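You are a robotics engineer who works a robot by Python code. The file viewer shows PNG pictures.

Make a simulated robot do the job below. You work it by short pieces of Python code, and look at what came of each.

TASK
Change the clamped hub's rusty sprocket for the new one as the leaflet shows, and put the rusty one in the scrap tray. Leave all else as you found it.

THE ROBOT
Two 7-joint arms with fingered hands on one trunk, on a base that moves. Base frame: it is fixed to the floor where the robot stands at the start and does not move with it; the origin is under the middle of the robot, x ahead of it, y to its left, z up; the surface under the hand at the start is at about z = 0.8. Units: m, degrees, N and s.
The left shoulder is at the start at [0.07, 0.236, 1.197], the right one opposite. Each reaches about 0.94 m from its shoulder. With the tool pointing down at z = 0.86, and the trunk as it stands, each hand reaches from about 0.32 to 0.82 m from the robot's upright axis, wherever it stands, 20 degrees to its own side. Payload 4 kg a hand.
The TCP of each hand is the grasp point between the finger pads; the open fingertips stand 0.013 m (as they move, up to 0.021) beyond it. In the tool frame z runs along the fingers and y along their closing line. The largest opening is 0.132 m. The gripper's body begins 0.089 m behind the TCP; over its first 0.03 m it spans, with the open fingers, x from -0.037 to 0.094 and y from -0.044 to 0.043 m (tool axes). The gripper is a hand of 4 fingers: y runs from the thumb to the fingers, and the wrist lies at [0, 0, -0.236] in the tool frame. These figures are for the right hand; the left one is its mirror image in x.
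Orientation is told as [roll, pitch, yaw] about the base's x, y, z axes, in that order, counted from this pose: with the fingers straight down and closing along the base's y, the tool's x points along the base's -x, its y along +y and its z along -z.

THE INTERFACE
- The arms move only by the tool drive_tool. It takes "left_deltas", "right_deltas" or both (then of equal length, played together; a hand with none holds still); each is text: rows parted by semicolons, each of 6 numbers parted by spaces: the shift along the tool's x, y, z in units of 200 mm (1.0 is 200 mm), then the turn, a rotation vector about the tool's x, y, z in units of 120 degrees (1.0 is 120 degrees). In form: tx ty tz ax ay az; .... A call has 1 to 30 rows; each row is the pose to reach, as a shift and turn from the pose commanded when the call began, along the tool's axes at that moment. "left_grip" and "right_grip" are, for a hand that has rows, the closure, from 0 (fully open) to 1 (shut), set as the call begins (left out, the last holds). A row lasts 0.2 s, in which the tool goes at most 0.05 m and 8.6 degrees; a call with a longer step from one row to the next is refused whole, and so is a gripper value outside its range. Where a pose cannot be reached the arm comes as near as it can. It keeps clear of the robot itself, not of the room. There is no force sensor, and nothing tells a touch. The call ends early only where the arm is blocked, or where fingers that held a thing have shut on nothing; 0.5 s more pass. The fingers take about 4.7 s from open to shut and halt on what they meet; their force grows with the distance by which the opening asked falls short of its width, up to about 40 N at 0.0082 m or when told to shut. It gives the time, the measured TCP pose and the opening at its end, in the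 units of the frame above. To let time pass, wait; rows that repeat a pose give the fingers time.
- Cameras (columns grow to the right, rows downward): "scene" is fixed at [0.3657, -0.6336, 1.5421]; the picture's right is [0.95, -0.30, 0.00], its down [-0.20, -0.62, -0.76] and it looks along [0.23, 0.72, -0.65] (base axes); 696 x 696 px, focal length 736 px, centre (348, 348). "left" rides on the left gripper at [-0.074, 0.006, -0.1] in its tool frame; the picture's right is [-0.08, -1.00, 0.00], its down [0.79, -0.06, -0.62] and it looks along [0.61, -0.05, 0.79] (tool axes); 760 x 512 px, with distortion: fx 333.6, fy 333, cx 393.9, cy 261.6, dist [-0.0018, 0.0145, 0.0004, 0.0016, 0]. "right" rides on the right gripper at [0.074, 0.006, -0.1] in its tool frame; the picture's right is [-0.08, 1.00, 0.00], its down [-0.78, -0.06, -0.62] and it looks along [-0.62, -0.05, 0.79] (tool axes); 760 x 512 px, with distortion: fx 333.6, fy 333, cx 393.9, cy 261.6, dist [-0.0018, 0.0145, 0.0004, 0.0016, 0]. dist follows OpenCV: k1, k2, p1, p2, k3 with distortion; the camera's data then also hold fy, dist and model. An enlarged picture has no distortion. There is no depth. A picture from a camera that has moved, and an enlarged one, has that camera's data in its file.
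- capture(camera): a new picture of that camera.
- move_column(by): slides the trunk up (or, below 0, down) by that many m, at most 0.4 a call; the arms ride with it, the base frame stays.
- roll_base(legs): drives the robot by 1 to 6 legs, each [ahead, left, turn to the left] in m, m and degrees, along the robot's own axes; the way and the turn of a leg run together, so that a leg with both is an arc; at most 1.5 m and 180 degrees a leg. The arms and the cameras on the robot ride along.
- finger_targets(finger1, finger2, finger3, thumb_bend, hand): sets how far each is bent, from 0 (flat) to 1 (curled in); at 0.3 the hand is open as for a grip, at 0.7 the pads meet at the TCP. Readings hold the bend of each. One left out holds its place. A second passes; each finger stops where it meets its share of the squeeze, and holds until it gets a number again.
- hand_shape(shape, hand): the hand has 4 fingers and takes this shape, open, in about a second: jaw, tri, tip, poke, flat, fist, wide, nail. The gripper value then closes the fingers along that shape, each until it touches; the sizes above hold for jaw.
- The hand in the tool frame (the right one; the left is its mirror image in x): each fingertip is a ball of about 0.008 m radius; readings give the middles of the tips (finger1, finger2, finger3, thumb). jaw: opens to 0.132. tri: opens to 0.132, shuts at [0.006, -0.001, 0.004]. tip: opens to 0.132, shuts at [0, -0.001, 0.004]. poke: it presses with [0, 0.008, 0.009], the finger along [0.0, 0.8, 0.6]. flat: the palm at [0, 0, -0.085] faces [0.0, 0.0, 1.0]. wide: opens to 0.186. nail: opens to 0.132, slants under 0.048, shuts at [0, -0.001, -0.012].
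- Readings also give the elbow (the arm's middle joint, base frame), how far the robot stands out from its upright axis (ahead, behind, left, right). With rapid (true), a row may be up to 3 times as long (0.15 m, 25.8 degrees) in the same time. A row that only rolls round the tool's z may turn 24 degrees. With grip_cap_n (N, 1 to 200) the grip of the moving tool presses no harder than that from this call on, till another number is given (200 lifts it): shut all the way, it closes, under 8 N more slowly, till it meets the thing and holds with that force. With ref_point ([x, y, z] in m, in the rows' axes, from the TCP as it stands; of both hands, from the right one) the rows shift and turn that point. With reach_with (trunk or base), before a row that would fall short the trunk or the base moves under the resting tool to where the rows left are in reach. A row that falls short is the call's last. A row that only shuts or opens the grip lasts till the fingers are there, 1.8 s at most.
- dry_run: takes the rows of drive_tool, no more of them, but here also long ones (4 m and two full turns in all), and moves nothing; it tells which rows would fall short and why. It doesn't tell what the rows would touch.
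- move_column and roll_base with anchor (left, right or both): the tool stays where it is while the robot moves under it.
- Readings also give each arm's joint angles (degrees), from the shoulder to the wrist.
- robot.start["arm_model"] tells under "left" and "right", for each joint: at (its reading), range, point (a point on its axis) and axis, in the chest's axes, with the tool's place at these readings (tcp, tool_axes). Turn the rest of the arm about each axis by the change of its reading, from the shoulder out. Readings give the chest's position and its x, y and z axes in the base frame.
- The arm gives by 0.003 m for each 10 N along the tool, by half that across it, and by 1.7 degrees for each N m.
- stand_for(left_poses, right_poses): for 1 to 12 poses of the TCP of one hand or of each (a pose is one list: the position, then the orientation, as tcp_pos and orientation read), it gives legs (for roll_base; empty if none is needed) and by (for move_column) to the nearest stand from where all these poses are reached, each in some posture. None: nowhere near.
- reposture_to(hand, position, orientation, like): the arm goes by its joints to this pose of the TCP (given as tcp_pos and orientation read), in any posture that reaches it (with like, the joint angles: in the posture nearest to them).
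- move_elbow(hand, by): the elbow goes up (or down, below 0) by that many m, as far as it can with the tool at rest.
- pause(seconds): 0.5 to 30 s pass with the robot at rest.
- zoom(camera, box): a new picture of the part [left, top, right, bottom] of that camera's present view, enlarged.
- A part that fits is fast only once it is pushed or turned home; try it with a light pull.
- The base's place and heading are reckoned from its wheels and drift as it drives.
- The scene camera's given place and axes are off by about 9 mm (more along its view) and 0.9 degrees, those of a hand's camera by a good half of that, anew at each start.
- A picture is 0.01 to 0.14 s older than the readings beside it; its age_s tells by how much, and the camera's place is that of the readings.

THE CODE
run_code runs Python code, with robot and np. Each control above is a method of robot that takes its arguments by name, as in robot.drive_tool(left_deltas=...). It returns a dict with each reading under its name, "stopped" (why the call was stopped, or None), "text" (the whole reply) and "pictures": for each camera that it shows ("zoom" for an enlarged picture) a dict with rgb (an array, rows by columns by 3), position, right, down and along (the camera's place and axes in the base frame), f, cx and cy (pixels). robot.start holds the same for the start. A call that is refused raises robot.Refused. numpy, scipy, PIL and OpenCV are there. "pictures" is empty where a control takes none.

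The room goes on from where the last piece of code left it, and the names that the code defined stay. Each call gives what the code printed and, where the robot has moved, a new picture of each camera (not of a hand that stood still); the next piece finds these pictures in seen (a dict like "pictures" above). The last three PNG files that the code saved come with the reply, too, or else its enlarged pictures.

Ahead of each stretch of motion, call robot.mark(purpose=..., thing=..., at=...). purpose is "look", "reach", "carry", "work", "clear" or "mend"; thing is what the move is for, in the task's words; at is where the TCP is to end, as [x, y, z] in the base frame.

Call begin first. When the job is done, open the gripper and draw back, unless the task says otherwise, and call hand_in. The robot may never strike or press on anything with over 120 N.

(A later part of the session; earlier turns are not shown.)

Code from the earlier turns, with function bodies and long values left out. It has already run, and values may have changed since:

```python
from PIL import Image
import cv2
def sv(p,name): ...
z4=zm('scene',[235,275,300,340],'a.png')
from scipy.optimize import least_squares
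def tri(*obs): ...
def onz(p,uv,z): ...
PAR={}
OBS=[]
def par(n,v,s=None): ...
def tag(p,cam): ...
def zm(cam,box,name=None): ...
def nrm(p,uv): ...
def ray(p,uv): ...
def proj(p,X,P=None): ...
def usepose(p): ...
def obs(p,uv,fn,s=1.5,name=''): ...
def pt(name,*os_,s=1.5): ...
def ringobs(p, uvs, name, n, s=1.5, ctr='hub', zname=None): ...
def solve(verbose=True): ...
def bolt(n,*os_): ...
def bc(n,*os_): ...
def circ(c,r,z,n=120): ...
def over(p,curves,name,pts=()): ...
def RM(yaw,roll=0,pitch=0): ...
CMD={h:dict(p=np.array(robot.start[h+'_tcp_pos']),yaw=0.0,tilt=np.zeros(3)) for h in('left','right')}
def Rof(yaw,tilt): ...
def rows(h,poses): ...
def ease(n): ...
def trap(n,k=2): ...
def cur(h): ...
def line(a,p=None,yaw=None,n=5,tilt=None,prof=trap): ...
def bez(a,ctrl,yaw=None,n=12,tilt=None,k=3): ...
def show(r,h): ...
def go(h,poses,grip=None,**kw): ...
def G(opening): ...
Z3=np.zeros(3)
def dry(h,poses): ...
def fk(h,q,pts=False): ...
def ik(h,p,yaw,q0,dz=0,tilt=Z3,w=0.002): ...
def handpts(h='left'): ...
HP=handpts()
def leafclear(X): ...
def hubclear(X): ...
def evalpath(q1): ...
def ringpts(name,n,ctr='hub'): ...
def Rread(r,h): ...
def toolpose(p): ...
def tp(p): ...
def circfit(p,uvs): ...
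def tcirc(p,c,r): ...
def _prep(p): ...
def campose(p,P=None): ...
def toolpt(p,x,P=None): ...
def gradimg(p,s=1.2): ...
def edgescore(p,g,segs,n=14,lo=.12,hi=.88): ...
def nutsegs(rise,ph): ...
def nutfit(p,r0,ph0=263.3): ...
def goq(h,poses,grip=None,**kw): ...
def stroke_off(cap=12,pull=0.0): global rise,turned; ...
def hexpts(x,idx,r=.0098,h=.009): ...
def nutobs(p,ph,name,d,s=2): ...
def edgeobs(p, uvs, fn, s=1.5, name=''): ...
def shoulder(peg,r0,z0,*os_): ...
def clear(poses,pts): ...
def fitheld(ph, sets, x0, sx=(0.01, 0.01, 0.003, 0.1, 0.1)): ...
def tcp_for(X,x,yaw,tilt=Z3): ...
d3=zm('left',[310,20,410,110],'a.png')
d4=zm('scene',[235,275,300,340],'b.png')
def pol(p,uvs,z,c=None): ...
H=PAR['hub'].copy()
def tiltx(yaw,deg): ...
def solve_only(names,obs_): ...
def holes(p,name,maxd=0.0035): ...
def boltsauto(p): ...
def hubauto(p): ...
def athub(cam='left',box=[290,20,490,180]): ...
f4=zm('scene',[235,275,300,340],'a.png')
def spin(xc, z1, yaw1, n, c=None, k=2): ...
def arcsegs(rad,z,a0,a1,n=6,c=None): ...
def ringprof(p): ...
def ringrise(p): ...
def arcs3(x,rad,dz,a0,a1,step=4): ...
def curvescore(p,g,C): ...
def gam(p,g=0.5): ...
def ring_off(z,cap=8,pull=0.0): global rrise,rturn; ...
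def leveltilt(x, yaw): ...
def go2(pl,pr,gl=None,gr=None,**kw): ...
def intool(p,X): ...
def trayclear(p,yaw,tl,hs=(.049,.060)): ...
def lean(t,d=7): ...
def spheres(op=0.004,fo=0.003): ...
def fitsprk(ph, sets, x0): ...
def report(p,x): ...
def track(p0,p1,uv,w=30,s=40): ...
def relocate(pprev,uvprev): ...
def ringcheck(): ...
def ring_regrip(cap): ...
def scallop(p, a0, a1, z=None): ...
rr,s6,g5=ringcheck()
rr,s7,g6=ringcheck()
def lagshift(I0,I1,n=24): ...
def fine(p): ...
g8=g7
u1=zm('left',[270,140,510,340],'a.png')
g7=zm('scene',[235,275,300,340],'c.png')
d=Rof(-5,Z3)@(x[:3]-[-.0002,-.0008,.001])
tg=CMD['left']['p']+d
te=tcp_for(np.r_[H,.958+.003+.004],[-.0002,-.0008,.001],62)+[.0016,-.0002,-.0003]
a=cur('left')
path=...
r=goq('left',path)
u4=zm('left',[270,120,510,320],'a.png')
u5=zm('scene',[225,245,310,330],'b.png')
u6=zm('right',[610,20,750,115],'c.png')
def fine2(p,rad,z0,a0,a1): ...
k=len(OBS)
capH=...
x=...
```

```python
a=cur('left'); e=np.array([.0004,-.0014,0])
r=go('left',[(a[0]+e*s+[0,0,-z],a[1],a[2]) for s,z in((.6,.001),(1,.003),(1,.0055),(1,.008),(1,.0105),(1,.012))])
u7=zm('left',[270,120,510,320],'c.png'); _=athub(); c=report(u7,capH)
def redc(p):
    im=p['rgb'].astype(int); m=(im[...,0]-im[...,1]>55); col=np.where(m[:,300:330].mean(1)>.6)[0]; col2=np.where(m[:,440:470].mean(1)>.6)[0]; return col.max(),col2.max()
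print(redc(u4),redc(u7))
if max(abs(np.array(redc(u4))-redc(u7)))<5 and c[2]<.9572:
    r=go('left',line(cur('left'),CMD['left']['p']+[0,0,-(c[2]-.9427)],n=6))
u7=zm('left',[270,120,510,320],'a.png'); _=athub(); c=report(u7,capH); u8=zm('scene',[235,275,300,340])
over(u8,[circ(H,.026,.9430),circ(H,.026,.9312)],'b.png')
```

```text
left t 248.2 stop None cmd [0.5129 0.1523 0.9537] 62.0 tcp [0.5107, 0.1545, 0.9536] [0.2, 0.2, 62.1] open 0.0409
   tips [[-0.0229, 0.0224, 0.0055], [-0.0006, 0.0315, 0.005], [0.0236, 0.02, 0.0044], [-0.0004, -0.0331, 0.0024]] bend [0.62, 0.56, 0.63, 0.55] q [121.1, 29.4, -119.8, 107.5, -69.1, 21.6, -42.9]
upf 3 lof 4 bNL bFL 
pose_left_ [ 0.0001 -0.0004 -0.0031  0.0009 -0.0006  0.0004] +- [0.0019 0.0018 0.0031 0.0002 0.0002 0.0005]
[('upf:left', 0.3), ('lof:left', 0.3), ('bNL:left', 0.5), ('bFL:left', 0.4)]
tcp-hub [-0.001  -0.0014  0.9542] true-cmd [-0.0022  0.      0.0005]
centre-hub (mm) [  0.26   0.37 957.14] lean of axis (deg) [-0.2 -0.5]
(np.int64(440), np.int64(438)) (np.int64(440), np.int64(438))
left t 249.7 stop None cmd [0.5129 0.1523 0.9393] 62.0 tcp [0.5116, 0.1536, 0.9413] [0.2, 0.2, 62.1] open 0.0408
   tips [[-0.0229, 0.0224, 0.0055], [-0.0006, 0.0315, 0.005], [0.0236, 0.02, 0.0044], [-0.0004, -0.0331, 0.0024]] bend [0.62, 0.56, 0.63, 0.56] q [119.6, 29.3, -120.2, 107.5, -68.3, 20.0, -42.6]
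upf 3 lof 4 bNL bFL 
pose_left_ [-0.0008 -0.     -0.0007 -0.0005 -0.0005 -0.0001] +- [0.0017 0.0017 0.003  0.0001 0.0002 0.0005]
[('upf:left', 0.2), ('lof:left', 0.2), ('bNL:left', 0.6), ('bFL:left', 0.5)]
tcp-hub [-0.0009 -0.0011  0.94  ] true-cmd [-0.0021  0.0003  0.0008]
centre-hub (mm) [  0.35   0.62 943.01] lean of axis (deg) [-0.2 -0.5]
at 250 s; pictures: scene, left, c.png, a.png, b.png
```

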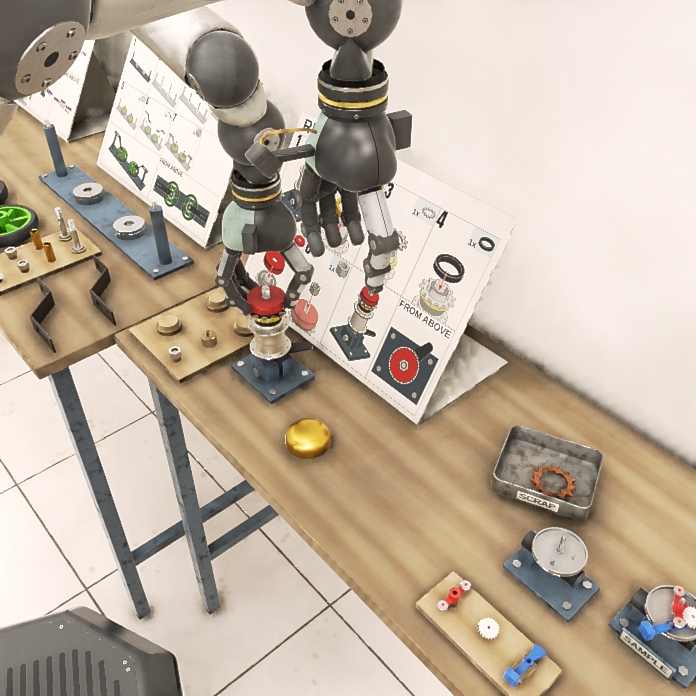

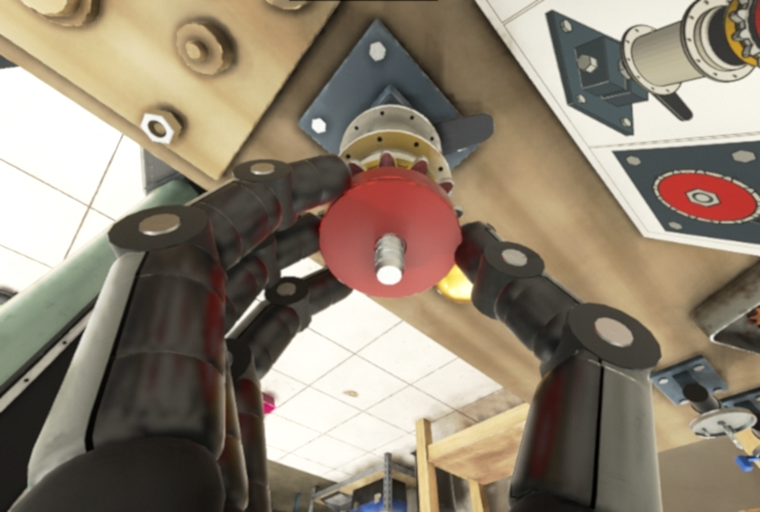

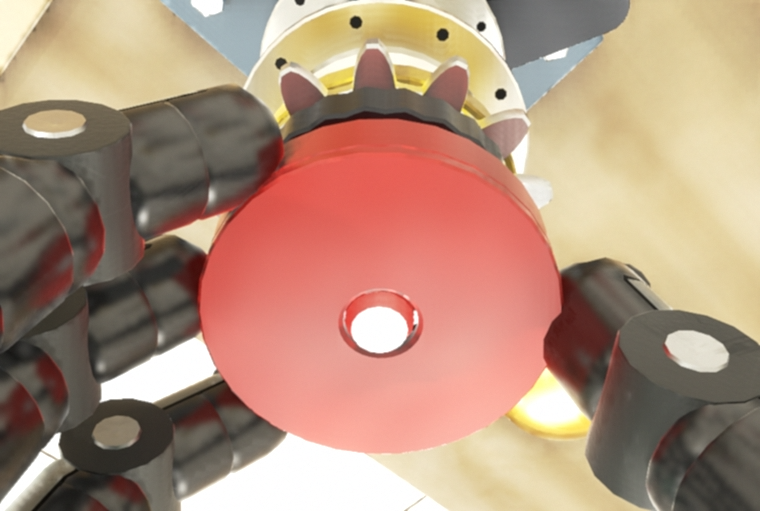

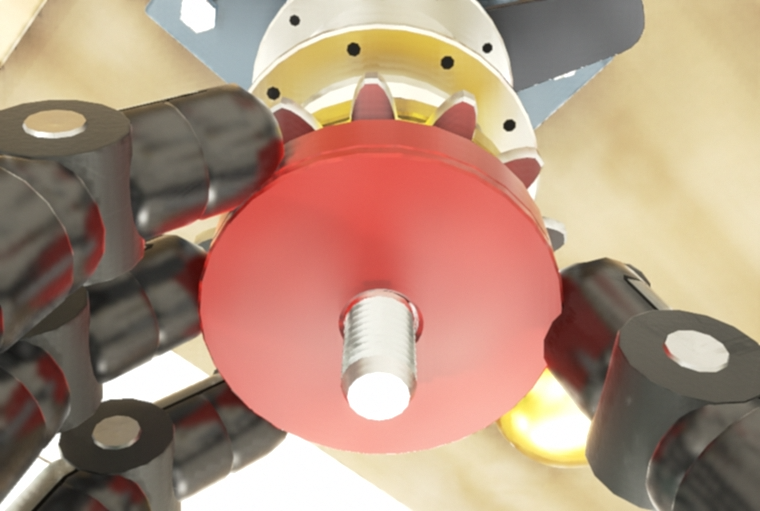

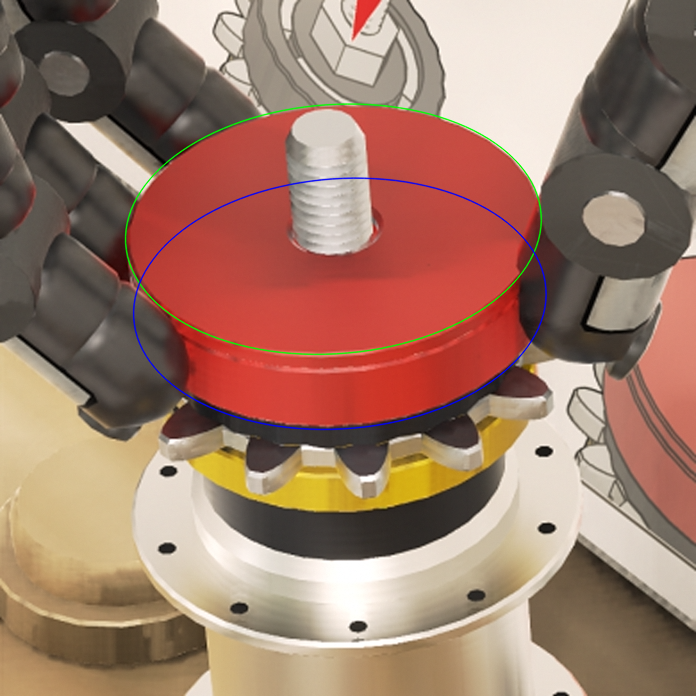

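```python
Q=np.array([onz(d3,uv,.8254) for uv in[(307,62),(494,124),(540,330),(420,463),(249,413),(185,218)]]); NC=Q.mean(0); an=np.degrees(np.arctan2(*(Q-NC)[:,[1,0]].T))%60; print(NC,an)
yawN=120+an.mean()
r=go('left',line(cur('left'),CMD['left']['p']+[0,0,-.0006],n=1))
a=cur('left'); robot.mark(purpose='clear',thing='red cap',at=list(a[0]+[0,0,.06]))
r=goq('left',[a]+line(a,a[0]+[0,0,.06],80,n=5),G(0.064))
r=robot.hand_shape(shape='nail',hand='left')
tg=np.r_[NC[:2],.8195]+[.0013,-.0003,0]
a=cur('left'); path=bez(a,[[.45,.19,1.02],[tg[0],tg[1],1.0],[tg[0],tg[1],.90],[tg[0],tg[1],.86],tg],yawN,n=21)
print(clear(path,[[0,-.07,.015],[0,-.05,.015],[0,-.075,-.04]])); print(np.array([p[0][2] for p in path]).round(3))
robot.mark(purpose='reach',thing='axle nut',at=list(tg))
r=goq('left',path,G(0.024)); show(r,'left')
v1=zm('left',[290,160,490,320],'a.png'); v2=zm('scene',[140,310,220,390],'b.png'); u8=zm('scene',[235,275,300,340]); print(tp(v1))
Image.fromarray(np.hstack([z4['rgb'][60:600,90:600],u8['rgb'][60:600,90:600]])).save('c.png')
```

```text
[0.382  0.2191 0.8254] [26.918  26.5643 26.7887 27.3061 26.7322 27.2561]
left t 250.0 stop None cmd [0.5129 0.1523 0.9387] 62.0 tcp [0.5116, 0.1536, 0.9413] [0.2, 0.2, 62.1] open 0.0408
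   tips [[-0.0229, 0.0224, 0.0055], [-0.0006, 0.0315, 0.005], [0.0236, 0.02, 0.0044], [-0.0004, -0.0331, 0.0024]] bend [0.62, 0.56, 0.63, 0.56] q [119.6, 29.3, -120.2, 107.5, -68.3, 20.0, -42.6]
[0.032 0.03  0.031 0.032 0.029 0.029 0.033 0.042 0.054 0.065 0.074 0.083 0.09  0.097 0.102 0.106 0.109 0.112 0.115 0.116 0.117]
[1.    1.002 1.004 1.005 1.002 0.997 0.988 0.978 0.966 0.952 0.937 0.921 0.906 0.89  0.876 0.862 0.849 0.837 0.828 0.822 0.82 ]
left t 258.2 stop None cmd [0.3833 0.2188 0.8195] 146.9 tcp [0.38, 0.2202, 0.8199] [0.3, -0.4, 147.0] open 0.0241
   tips [[-0.0231, 0.1013, -0.0119], [-0.0001, 0.02, -0.0108], [0.0226, 0.1034, -0.012], [0.0003, -0.0223, -0.0124]] bend [0.01, 0.68, 0.01, 0.52] q [108.3, 45.4, -126.7, 131.2, -63.9, -4.9, 47.4]
(array([0.3812, 0.2192, 0.8205]), array([  0.29,  -0.25, 146.98]))
at 258 s; pictures: scene, left, a.png, b.png, c.png
```

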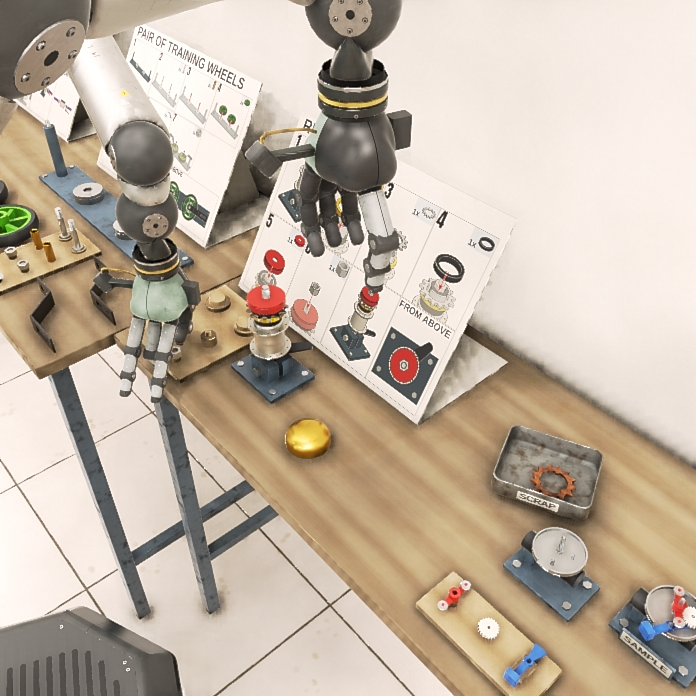

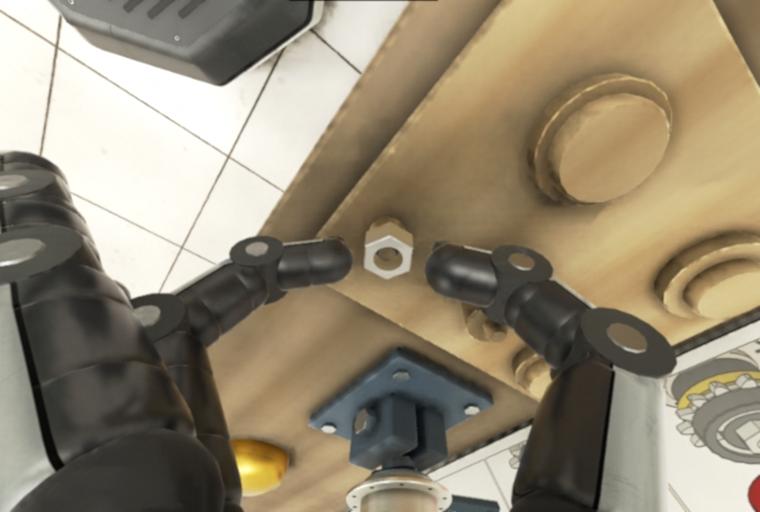

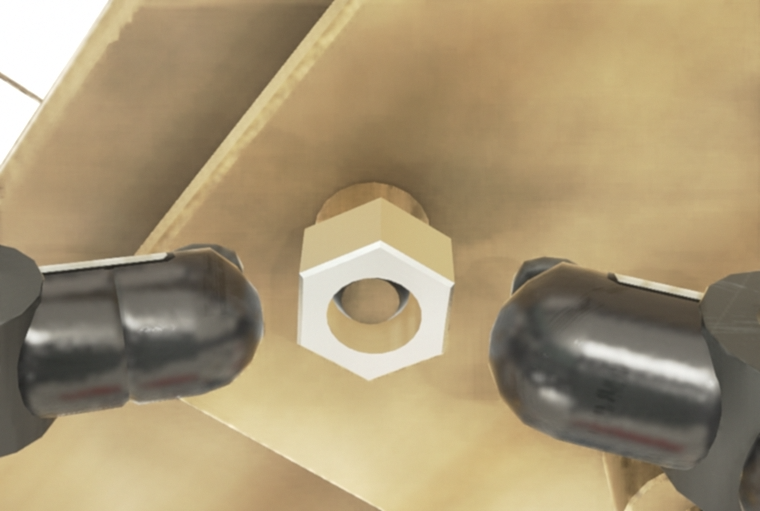

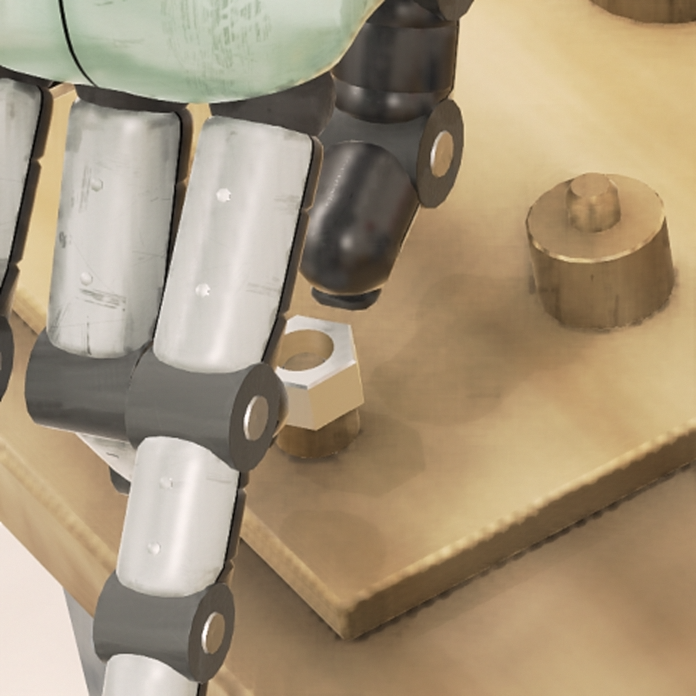

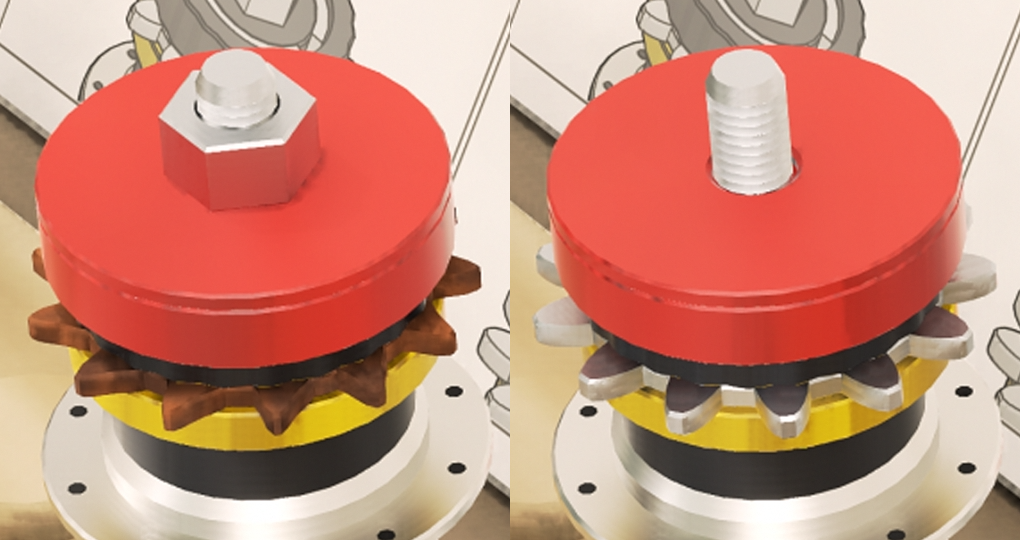

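```python
def fitnut(ph,sets,x0,sx=(.005,.005,.002,.2,.2,.2)):
    f=lambda x:np.concatenate([((proj(p,toolpt(ph,hexpts(x,list(d.keys()))))-np.array(list(d.values())))/s).ravel() for p,d,s in sets]+[(x-x0)/np.array(sx)])
    s=least_squares(f,x0,x_scale=1e-3); print('nut',s.x[:3],np.degrees(s.x[3:]).round(1),'rms',round(float(np.sqrt(np.mean(s.fun**2))),2)); return s.x
x=fitnut(v1,[(v1,{(0,1):(369,381),(60,1):(297,343),(120,1):(300,274),(180,1):(381,240),(240,1):(455,284),(300,1):(445,353),(180,0):(381,197),(120,0):(304,230),(240,0):(451,239)},1.5)],np.array([0,0,.0033,0,0,0.]),(.005,.005,.0005,.005,.005,.1))
d=Rof(yawN,Z3)@(x[:3]-[0,-.0001,-.0003]); print(d)
tg=CMD['left']['p']+d
r=go('left',line(cur('left'),tg,n=3))
r=go('left',[cur('left')],1.0,grip_cap_n=6)
v3=zm('left',[290,160,490,320],'c.png')
assert 0.009<r['left_opening']<0.016
robot.mark(purpose='carry',thing='axle nut',at=[H[0],H[1],.9465])
r=go('left',line(cur('left'),tg+[0,0,.022],n=5))
v4=zm('left',[290,160,490,320],'a.png'); v5=zm('scene',[140,300,220,380],'b.png')
```

```text
nut [0.0005 0.0001 0.0026] [-0.   0.1  0.1] rms 0.53
[ 0.0003 -0.0005 -0.0029]
left t 258.9 stop None cmd [0.3836 0.2183 0.8166] 146.9 tcp [0.3806, 0.2193, 0.819] [0.3, -0.4, 146.9] open 0.0241
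   tips [[-0.0231, 0.1013, -0.0119], [-0.0001, 0.02, -0.0108], [0.0226, 0.1034, -0.012], [0.0003, -0.0223, -0.0124]] bend [0.01, 0.68, 0.01, 0.52] q [108.0, 45.3, -126.8, 130.9, -63.8, -5.1, 47.1]
left t 260.2 stop None cmd [0.3836 0.2183 0.8166] 146.9 tcp [0.3801, 0.2189, 0.8187] [0.3, -0.4, 146.9] open 0.0128
   tips [[-0.0225, 0.096, -0.0057], [0.0001, 0.0133, -0.0113], [0.0228, 0.0961, -0.0052], [-0.0002, -0.017, -0.0139]] bend [0.08, 0.72, 0.09, 0.55] q [107.9, 45.3, -126.8, 130.9, -63.8, -5.2, 47.2]
left t 261.5 stop None cmd [0.3836 0.2183 0.8386] 146.9 tcp [0.3808, 0.2204, 0.8397] [0.3, -0.4, 146.9] open 0.0102
   tips [[-0.0239, 0.0796, 0.0036], [-0.0003, 0.0122, -0.011], [0.0241, 0.0784, 0.0031], [0.0008, -0.0169, -0.0125]] bend [0.25, 0.73, 0.26, 0.56] q [110.7, 46.3, -125.2, 132.5, -65.8, -2.3, 48.1]
at 262 s; pictures: scene, left, c.png, a.png, b.png
```

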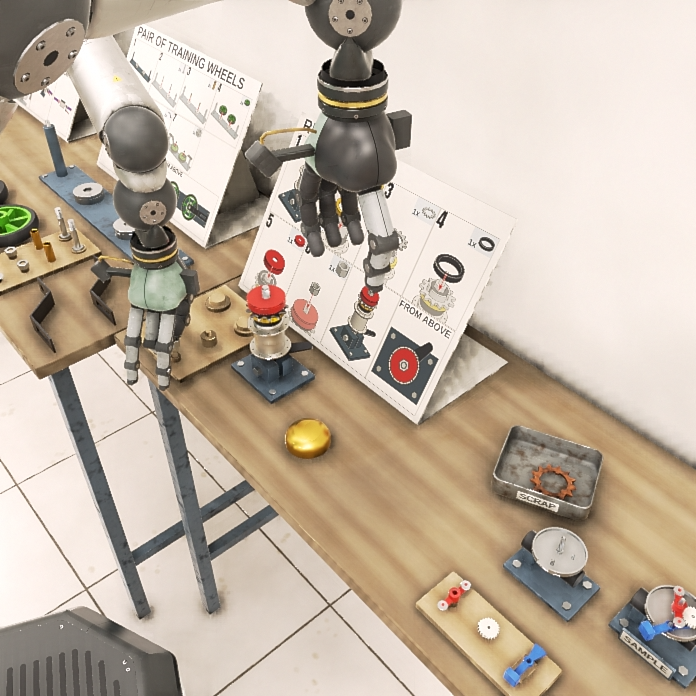

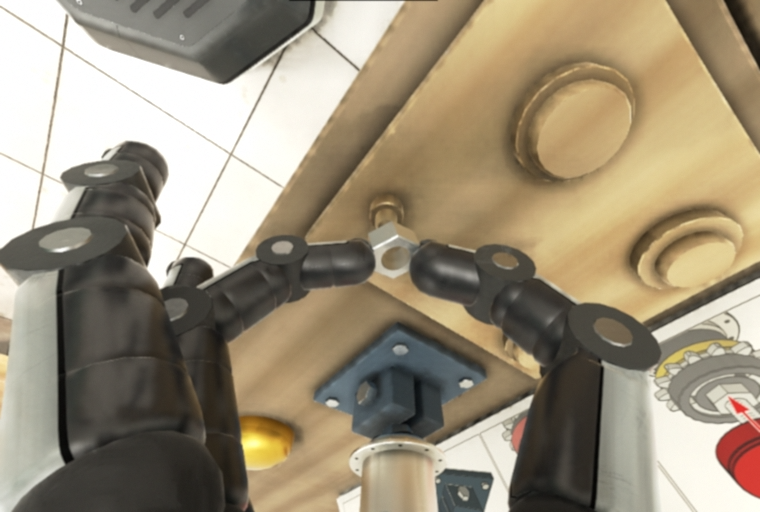

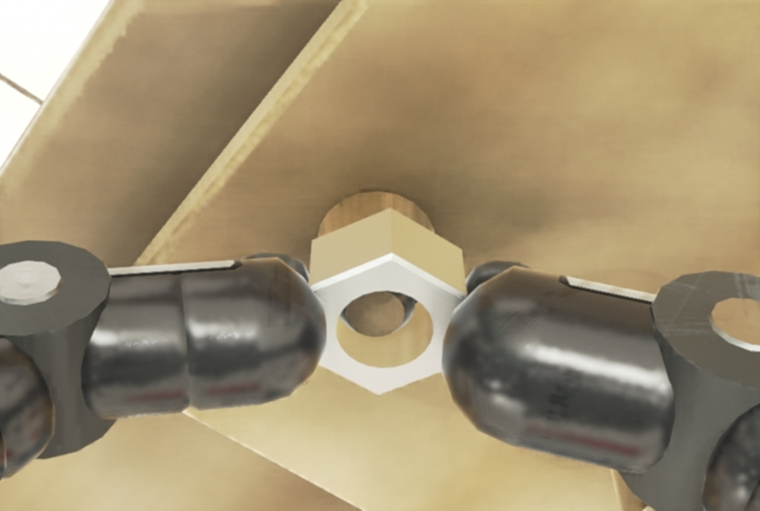

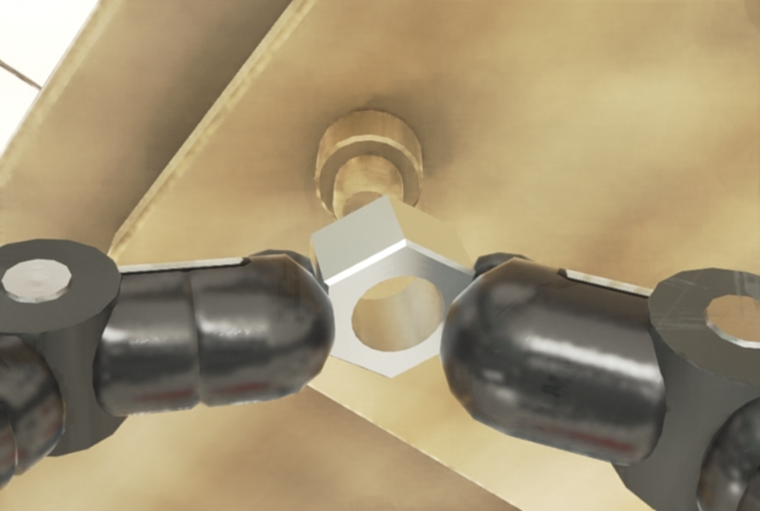

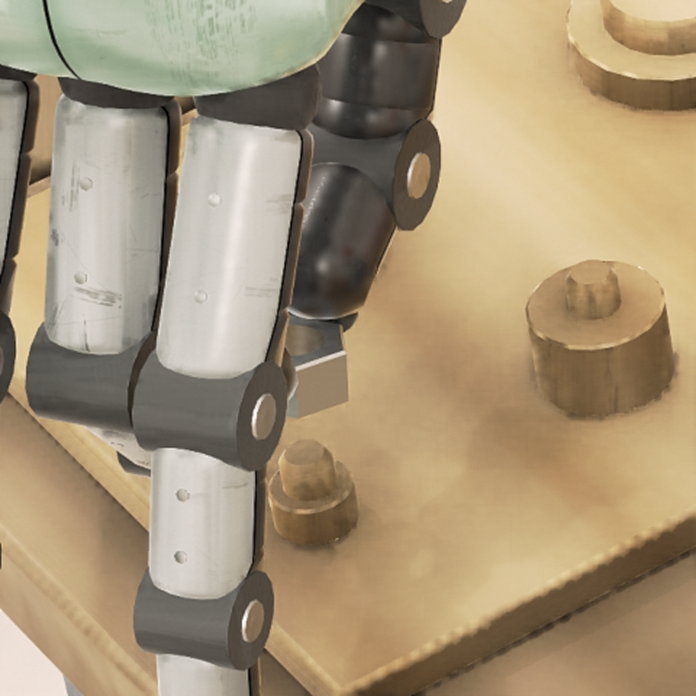

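```python
v6=zm('left',[350,210,435,285],'a.png')
nutH=fitnut(v4,[(v4,{(0,1):(389,378),(120,1):(325,282),(180,1):(405,238),(240,1):(474,274),(180,0):(385,195),(120,0):(311,237),(240,0):(454,231)},1.5)],np.array([0,0,.0015,-.2,0,0.]),(.005,.005,.001,.3,.1,.1))
```

```text
nut [-0.     -0.0004  0.002 ] [-12.5   0.6   0.6] rms 0.57
at 262 s; pictures: a.png
```

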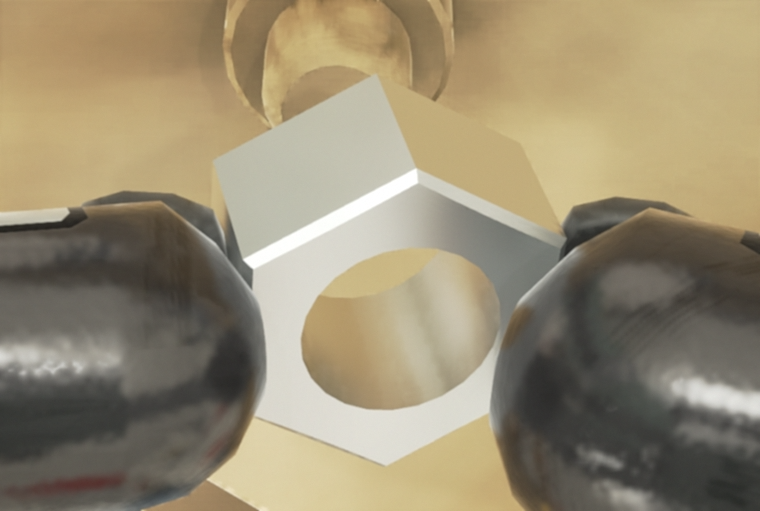

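```python
import inspect
print(CMD, nutH)
a=zm('left',[290,160,490,330],'a.png')
b=zm('scene',[140,230,330,400],'b.png')
```

```text
{'left': {'p': array([0.3836, 0.2183, 0.8386]), 'yaw': np.float64(146.9275798220435), 'tilt': array([0., 0., 0.])}, 'right': {'p': array([ 0.565, -0.05 ,  1.13 ]), 'yaw': np.float64(10.0), 'tilt': array([0., 0., 0.])}} [-0.     -0.0004  0.002  -0.2173  0.0107  0.0101]
at 262 s; pictures: a.png, b.png
```

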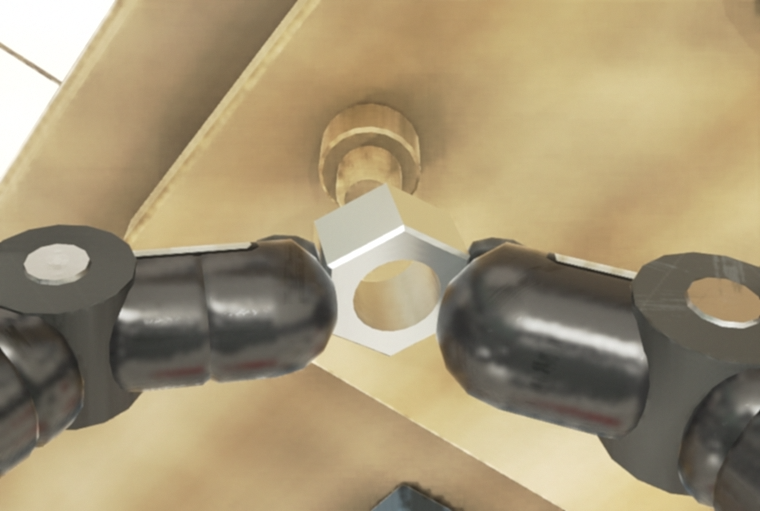

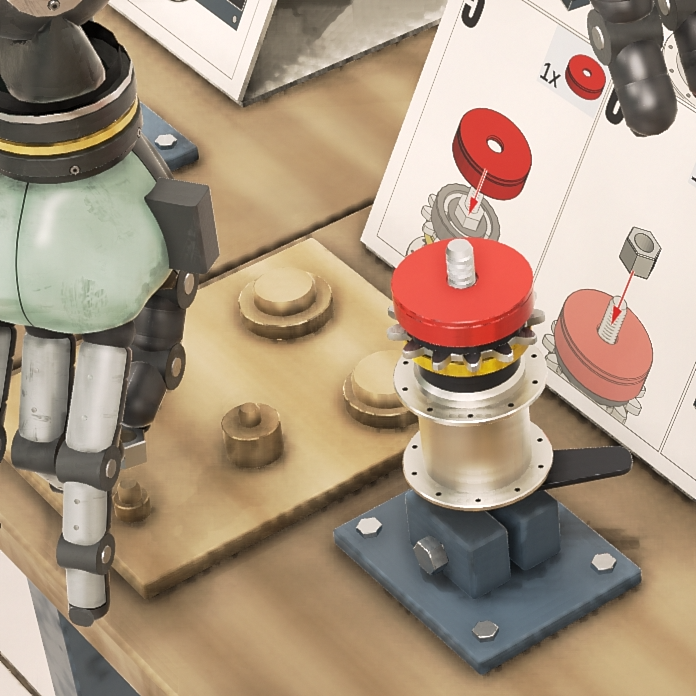

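```python
r=robot.pause(seconds=6); show(r,'left')
a2=zm('left',[290,160,490,330],'a.png')
g1=cv2.cvtColor(a['rgb'],cv2.COLOR_RGB2GRAY); g2=cv2.cvtColor(a2['rgb'],cv2.COLOR_RGB2GRAY)
pts=np.float32([[386,184],[315,222],[405,226],[388,354],[466,252],[330,266],[250,246],[555,258]]).reshape(-1,1,2)
n,st,er=cv2.calcOpticalFlowPyrLK(g1,g2,pts,None,winSize=(21,21),maxLevel=2)
print((n-pts).reshape(-1,2).round(2))
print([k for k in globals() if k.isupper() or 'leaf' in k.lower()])
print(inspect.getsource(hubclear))
sv(robot.capture(camera='scene')['pictures']['scene'],'b.png')
sv(robot.capture(camera='right')['pictures']['right'],'c.png')
```

```text
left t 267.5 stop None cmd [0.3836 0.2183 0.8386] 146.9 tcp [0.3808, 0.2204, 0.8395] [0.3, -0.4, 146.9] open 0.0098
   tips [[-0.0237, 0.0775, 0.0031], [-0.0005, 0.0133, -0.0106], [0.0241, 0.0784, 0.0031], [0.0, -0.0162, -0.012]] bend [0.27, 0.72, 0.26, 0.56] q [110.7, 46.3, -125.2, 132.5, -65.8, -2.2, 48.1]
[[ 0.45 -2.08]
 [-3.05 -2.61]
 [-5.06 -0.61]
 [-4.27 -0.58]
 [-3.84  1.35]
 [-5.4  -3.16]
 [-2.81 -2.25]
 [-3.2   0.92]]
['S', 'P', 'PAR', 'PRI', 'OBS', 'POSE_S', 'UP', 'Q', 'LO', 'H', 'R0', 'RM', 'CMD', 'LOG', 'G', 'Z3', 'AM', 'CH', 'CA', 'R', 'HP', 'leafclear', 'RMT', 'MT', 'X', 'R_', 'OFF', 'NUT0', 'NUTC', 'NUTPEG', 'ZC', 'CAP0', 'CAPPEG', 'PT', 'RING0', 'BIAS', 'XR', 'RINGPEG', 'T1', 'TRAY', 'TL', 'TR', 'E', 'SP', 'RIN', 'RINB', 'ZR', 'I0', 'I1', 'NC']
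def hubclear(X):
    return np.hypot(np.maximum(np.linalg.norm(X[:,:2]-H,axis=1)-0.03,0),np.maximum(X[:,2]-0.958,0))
at 268 s; pictures: scene, a.png, b.png, c.png
```

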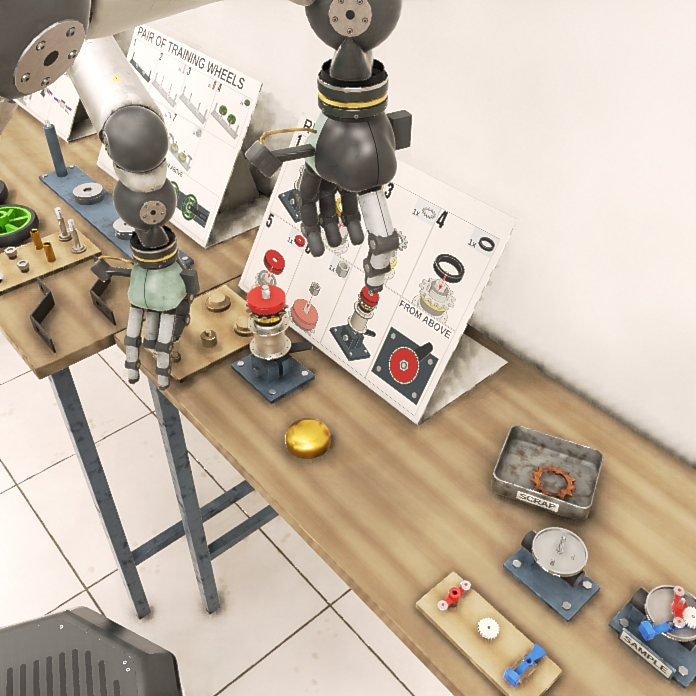

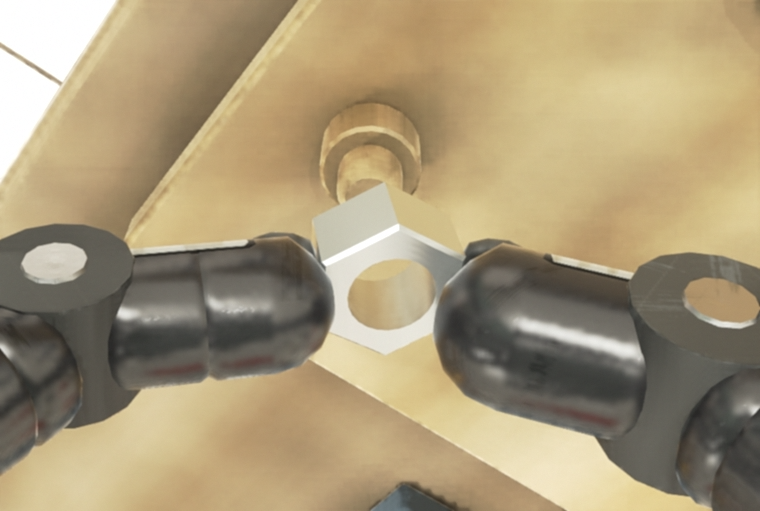

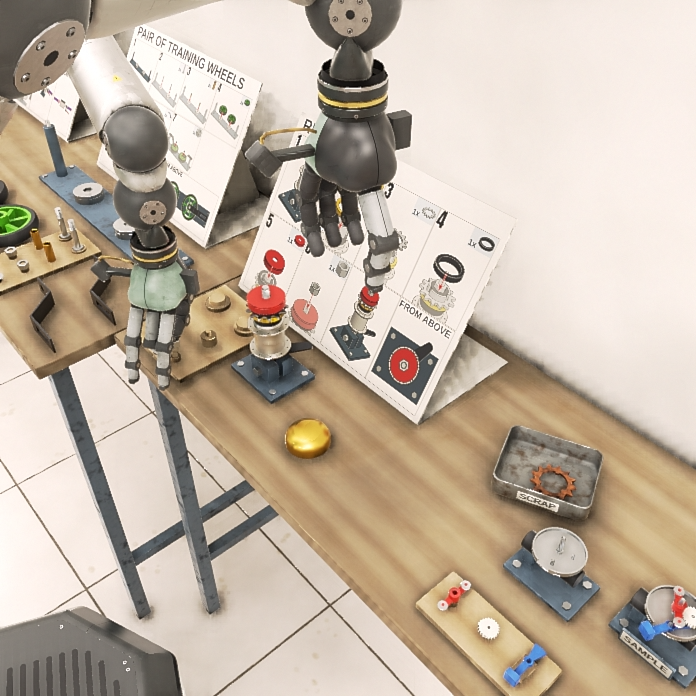

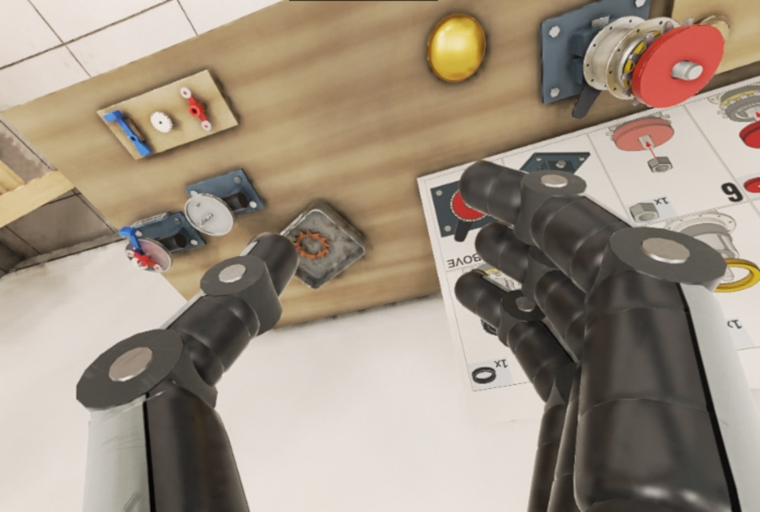

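```python
r=robot.pause(seconds=6); show(r,'left')
a3=zm('left',[290,160,490,330],'a.png')
g3=cv2.cvtColor(a3['rgb'],cv2.COLOR_RGB2GRAY)
n2,st,er=cv2.calcOpticalFlowPyrLK(g2,g3,n,None,winSize=(21,21),maxLevel=2)
print((n2-n).reshape(-1,2).round(2))
a4=zm('left',[345,205,435,285],'b.png')
idx=[(a_,t) for t in (0,1) for a_ in range(0,360,60)]
print(dict(zip(idx,proj(a4,toolpt(a4,hexpts(nutH,idx))).round(0).tolist())))
```

```text
left t 273.5 stop None cmd [0.3836 0.2183 0.8386] 146.9 tcp [0.3808, 0.2204, 0.8395] [0.3, -0.4, 146.9] open 0.0098
   tips [[-0.0237, 0.0775, 0.0031], [0.0002, 0.0133, -0.0103], [0.0241, 0.0784, 0.0031], [0.0, -0.0162, -0.012]] bend [0.27, 0.72, 0.26, 0.56] q [110.7, 46.3, -125.2, 132.5, -65.8, -2.2, 48.1]
[[-0.06  0.22]
 [ 0.35  0.18]
 [ 0.78 -0.07]
 [ 0.59  0.01]
 [ 0.52 -0.37]
 [ 0.82  0.12]
 [ 0.61  0.12]
 [ 0.56 -0.3 ]]
{(0, 0): [366.0, 379.0], (60, 0): [234.0, 324.0], (120, 0): [241.0, 185.0], (180, 0): [392.0, 105.0], (240, 0): [525.0, 172.0], (300, 0): [506.0, 307.0], (0, 1): [397.0, 472.0], (60, 1): [259.0, 417.0], (120, 1): [268.0, 275.0], (180, 1): [429.0, 191.0], (240, 1): [568.0, 258.0], (300, 1): [546.0, 397.0]}
at 274 s; pictures: scene, a.png, b.png
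```

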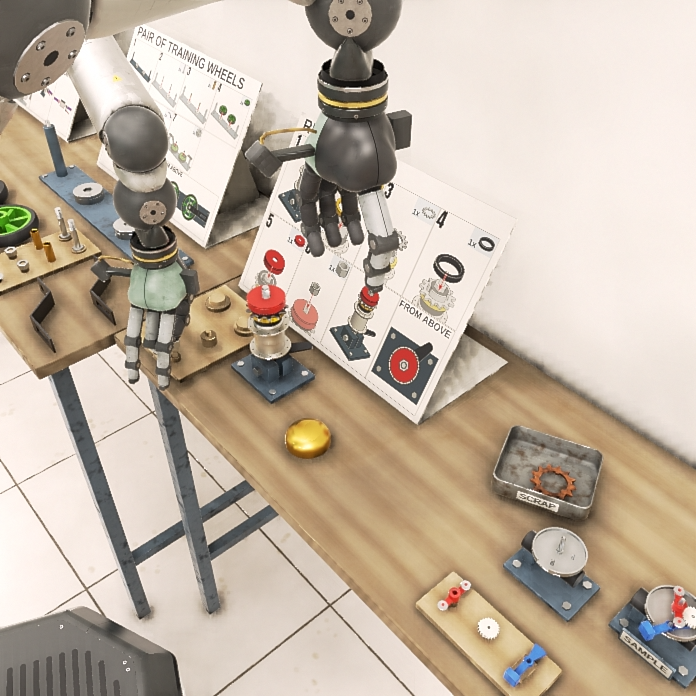

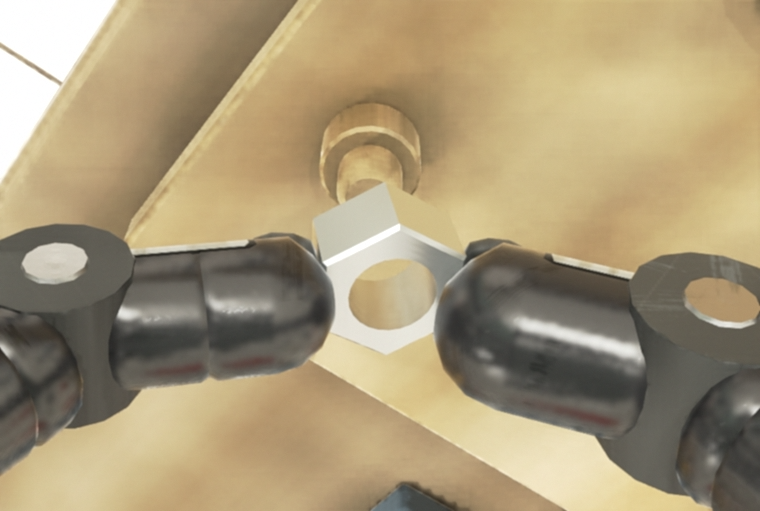

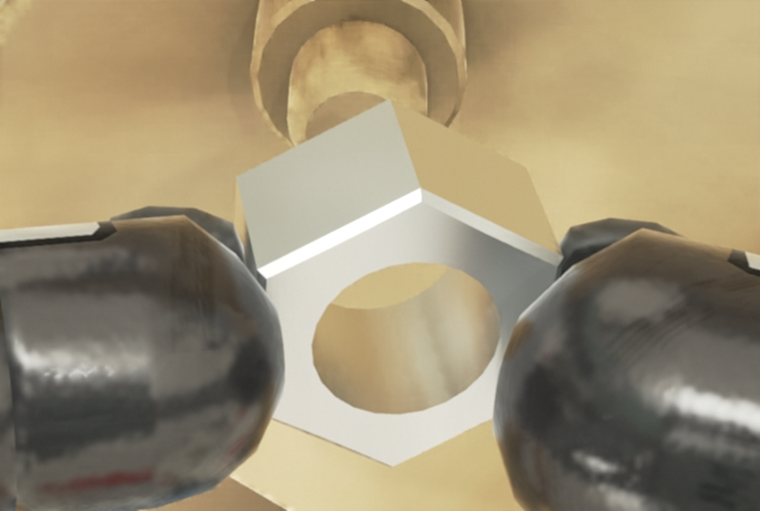

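```python
nutH0=nutH.copy()
nutH=fitnut(a4,[(a4,{(180,0):(389,99),(120,0):(236,177),(240,0):(526,166),(180,1):(422.5,194),(120,1):(260,274),(240,1):(564,262),(0,1):(394,470)},1.5)],nutH0,sx=(.001,.005,.0007,.2,.2,.2))
print(HP.shape if hasattr(HP,'shape') else HP)
yw=263.
tl=leveltilt(nutH,yw); print(tl)
tgt=tcp_for(np.r_[H,0.958+0.008],nutH[:3],yw,tl)+[0.0018,-0.0015,0]
print(tgt)
c=cur('left')
path=bez(c,[c[0]+[0,0,0.19],np.r_[c[0][:2]*0.8+tgt[:2]*0.2,1.06],np.r_[tgt[:2],1.05],tgt],yw,n=24,tilt=tl)
pts=[[0,0,0.004],[.023,.08,.012],[-.023,.08,.012],[.023,.1,.0],[-.023,.1,.0],[0,.04,-.01],[0,-.04,-.01]]
print(clear(path,pts))
print(np.array([np.r_[p,y] for p,y,t in path]).round(3))
print(dry('left',path))
```

```text
nut [-0.001  -0.0002  0.0012] [-11.   -1.7   0.2] rms 0.84
(14, 3)
[ 3.0697 10.6568  0.    ]
[0.5141 0.1531 0.9672]
[0.113 0.113 0.111 0.102 0.092 0.081 0.069 0.06  0.055 0.052 0.052 0.053 0.055 0.055 0.053 0.05  0.048 0.047 0.047 0.039 0.027 0.017 0.009 0.005]
[[  0.384   0.218   0.848 148.309]
 [  0.384   0.218   0.865 151.073]
 [  0.384   0.218   0.888 155.218]
 [  0.386   0.217   0.916 160.746]
 [  0.389   0.216   0.941 166.273]
 [  0.392   0.214   0.962 171.8  ]
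 [  0.397   0.212   0.98  177.327]
 [  0.403   0.209   0.995 182.855]
 [  0.409   0.206   1.008 188.382]
 [  0.417   0.202   1.017 193.909]
 [  0.425   0.198   1.025 199.437]
 [  0.434   0.193   1.03  204.964]
 [  0.444   0.188   1.033 210.491]
 [  0.454   0.183   1.034 216.018]
 [  0.464   0.178   1.033 221.546]
 [  0.474   0.173   1.03  227.073]
 [  0.483   0.169   1.026 232.6  ]
 [  0.492   0.164   1.019 238.127]
 [  0.5     0.16    1.011 243.655]
 [  0.506   0.157   1.001 249.182]
 [  0.511   0.155   0.989 254.709]
 [  0.513   0.153   0.978 258.855]
 [  0.514   0.153   0.971 261.618]
 [  0.514   0.153   0.967 263.   ]]
every row is in reach
None
at 274 s; pictures: scene
```

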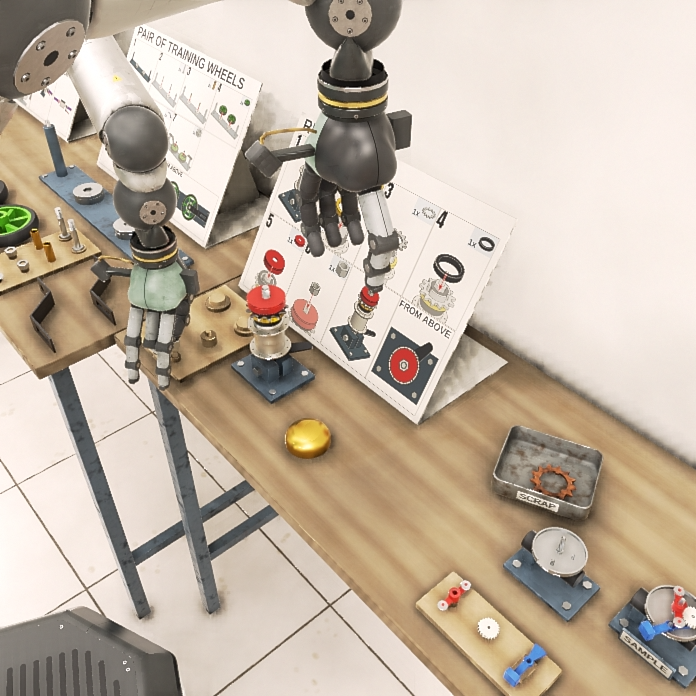

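```python
xx=nutH.copy(); xx[4]=np.radians(-0.5); xx[0]=-0.0005; xx[2]=0.0016
tl=leveltilt(xx,yw)
tgt=tcp_for(np.r_[H,0.958+0.006],xx[:3],yw,tl)+[0.0018,-0.0015,0]
path=bez(c,[c[0]+[0,0,0.17],np.r_[c[0][:2]*0.7+tgt[:2]*0.3,1.04],np.r_[tgt[:2],1.03],tgt],yw,n=22,tilt=tl)
lc=np.array([leafclear(HP@Rof(y,t).T+p).min() for p,y,t in path+[(tgt-[0,0,0.02],yw,tl)]]).round(3)
print(lc, clear(path,pts), HP)
if lc.min()>0.012:
    robot.mark(purpose='carry',thing='nut',at=[float(v) for v in tgt-[0,0,0.018]])
    r=go('left',path)
    ph,k=athub(); report(ph,nutH)
    a=zm('left',[320,170,460,290],'a.png')
    b=zm('scene',[225,255,305,335],'b.png')
    c_=zm('right',[650,30,760,110],'c.png')
```

```text
[0.092 0.102 0.115 0.131 0.145 0.157 0.168 0.177 0.185 0.191 0.185 0.173 0.159 0.146 0.132 0.118 0.104 0.092 0.081 0.073 0.069 0.067 0.056] [0.113 0.113 0.109 0.098 0.086 0.073 0.059 0.047 0.038 0.035 0.036 0.038 0.038 0.037 0.036 0.038 0.04  0.032 0.022 0.013 0.007 0.004] [[-0.035 -0.085  0.013]
 [-0.035 -0.085 -0.06 ]
 [-0.035  0.     0.013]
 [-0.035  0.    -0.06 ]
 [-0.035  0.085  0.013]
 [-0.035  0.085 -0.06 ]
 [ 0.035 -0.085  0.013]
 [ 0.035 -0.085 -0.06 ]
 [ 0.035  0.     0.013]
 [ 0.035  0.    -0.06 ]
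 [ 0.035  0.085  0.013]
 [ 0.035  0.085 -0.06 ]
 [-0.1   -0.03  -0.09 ]
 [-0.1    0.03  -0.09 ]]
left t 278.4 stop None cmd [0.5141 0.1526 0.9655] 263.0 tcp [0.5139, 0.1548, 0.9659] [-11.2, 0.5, -96.8] open 0.0098
   tips [[-0.0237, 0.0775, 0.0031], [0.0002, 0.0133, -0.0103], [0.0241, 0.0784, 0.0031], [0.0, -0.0162, -0.012]] bend [0.27, 0.72, 0.26, 0.56] q [121.0, 22.1, -123.3, 95.1, -73.6, 36.0, 149.8]
upf 4 lof 4 bNR 
pose_left_ [-0.0005 -0.0006 -0.0001 -0.0003  0.0009  0.0008] +- [0.0018 0.0019 0.0032 0.0002 0.0003 0.0005]
[('upf:left', 0.2), ('lof:left', 0.1), ('bNR:left', 0.3)]
tcp-hub [0.0005 0.0009 0.9658] true-cmd [-0.0019  0.0019  0.0002]
centre-hub (mm) [ -0.09  -0.11 964.6 ] lean of axis (deg) [0.4 1.3]
at 278 s; pictures: scene, left, a.png, b.png, c.png
```

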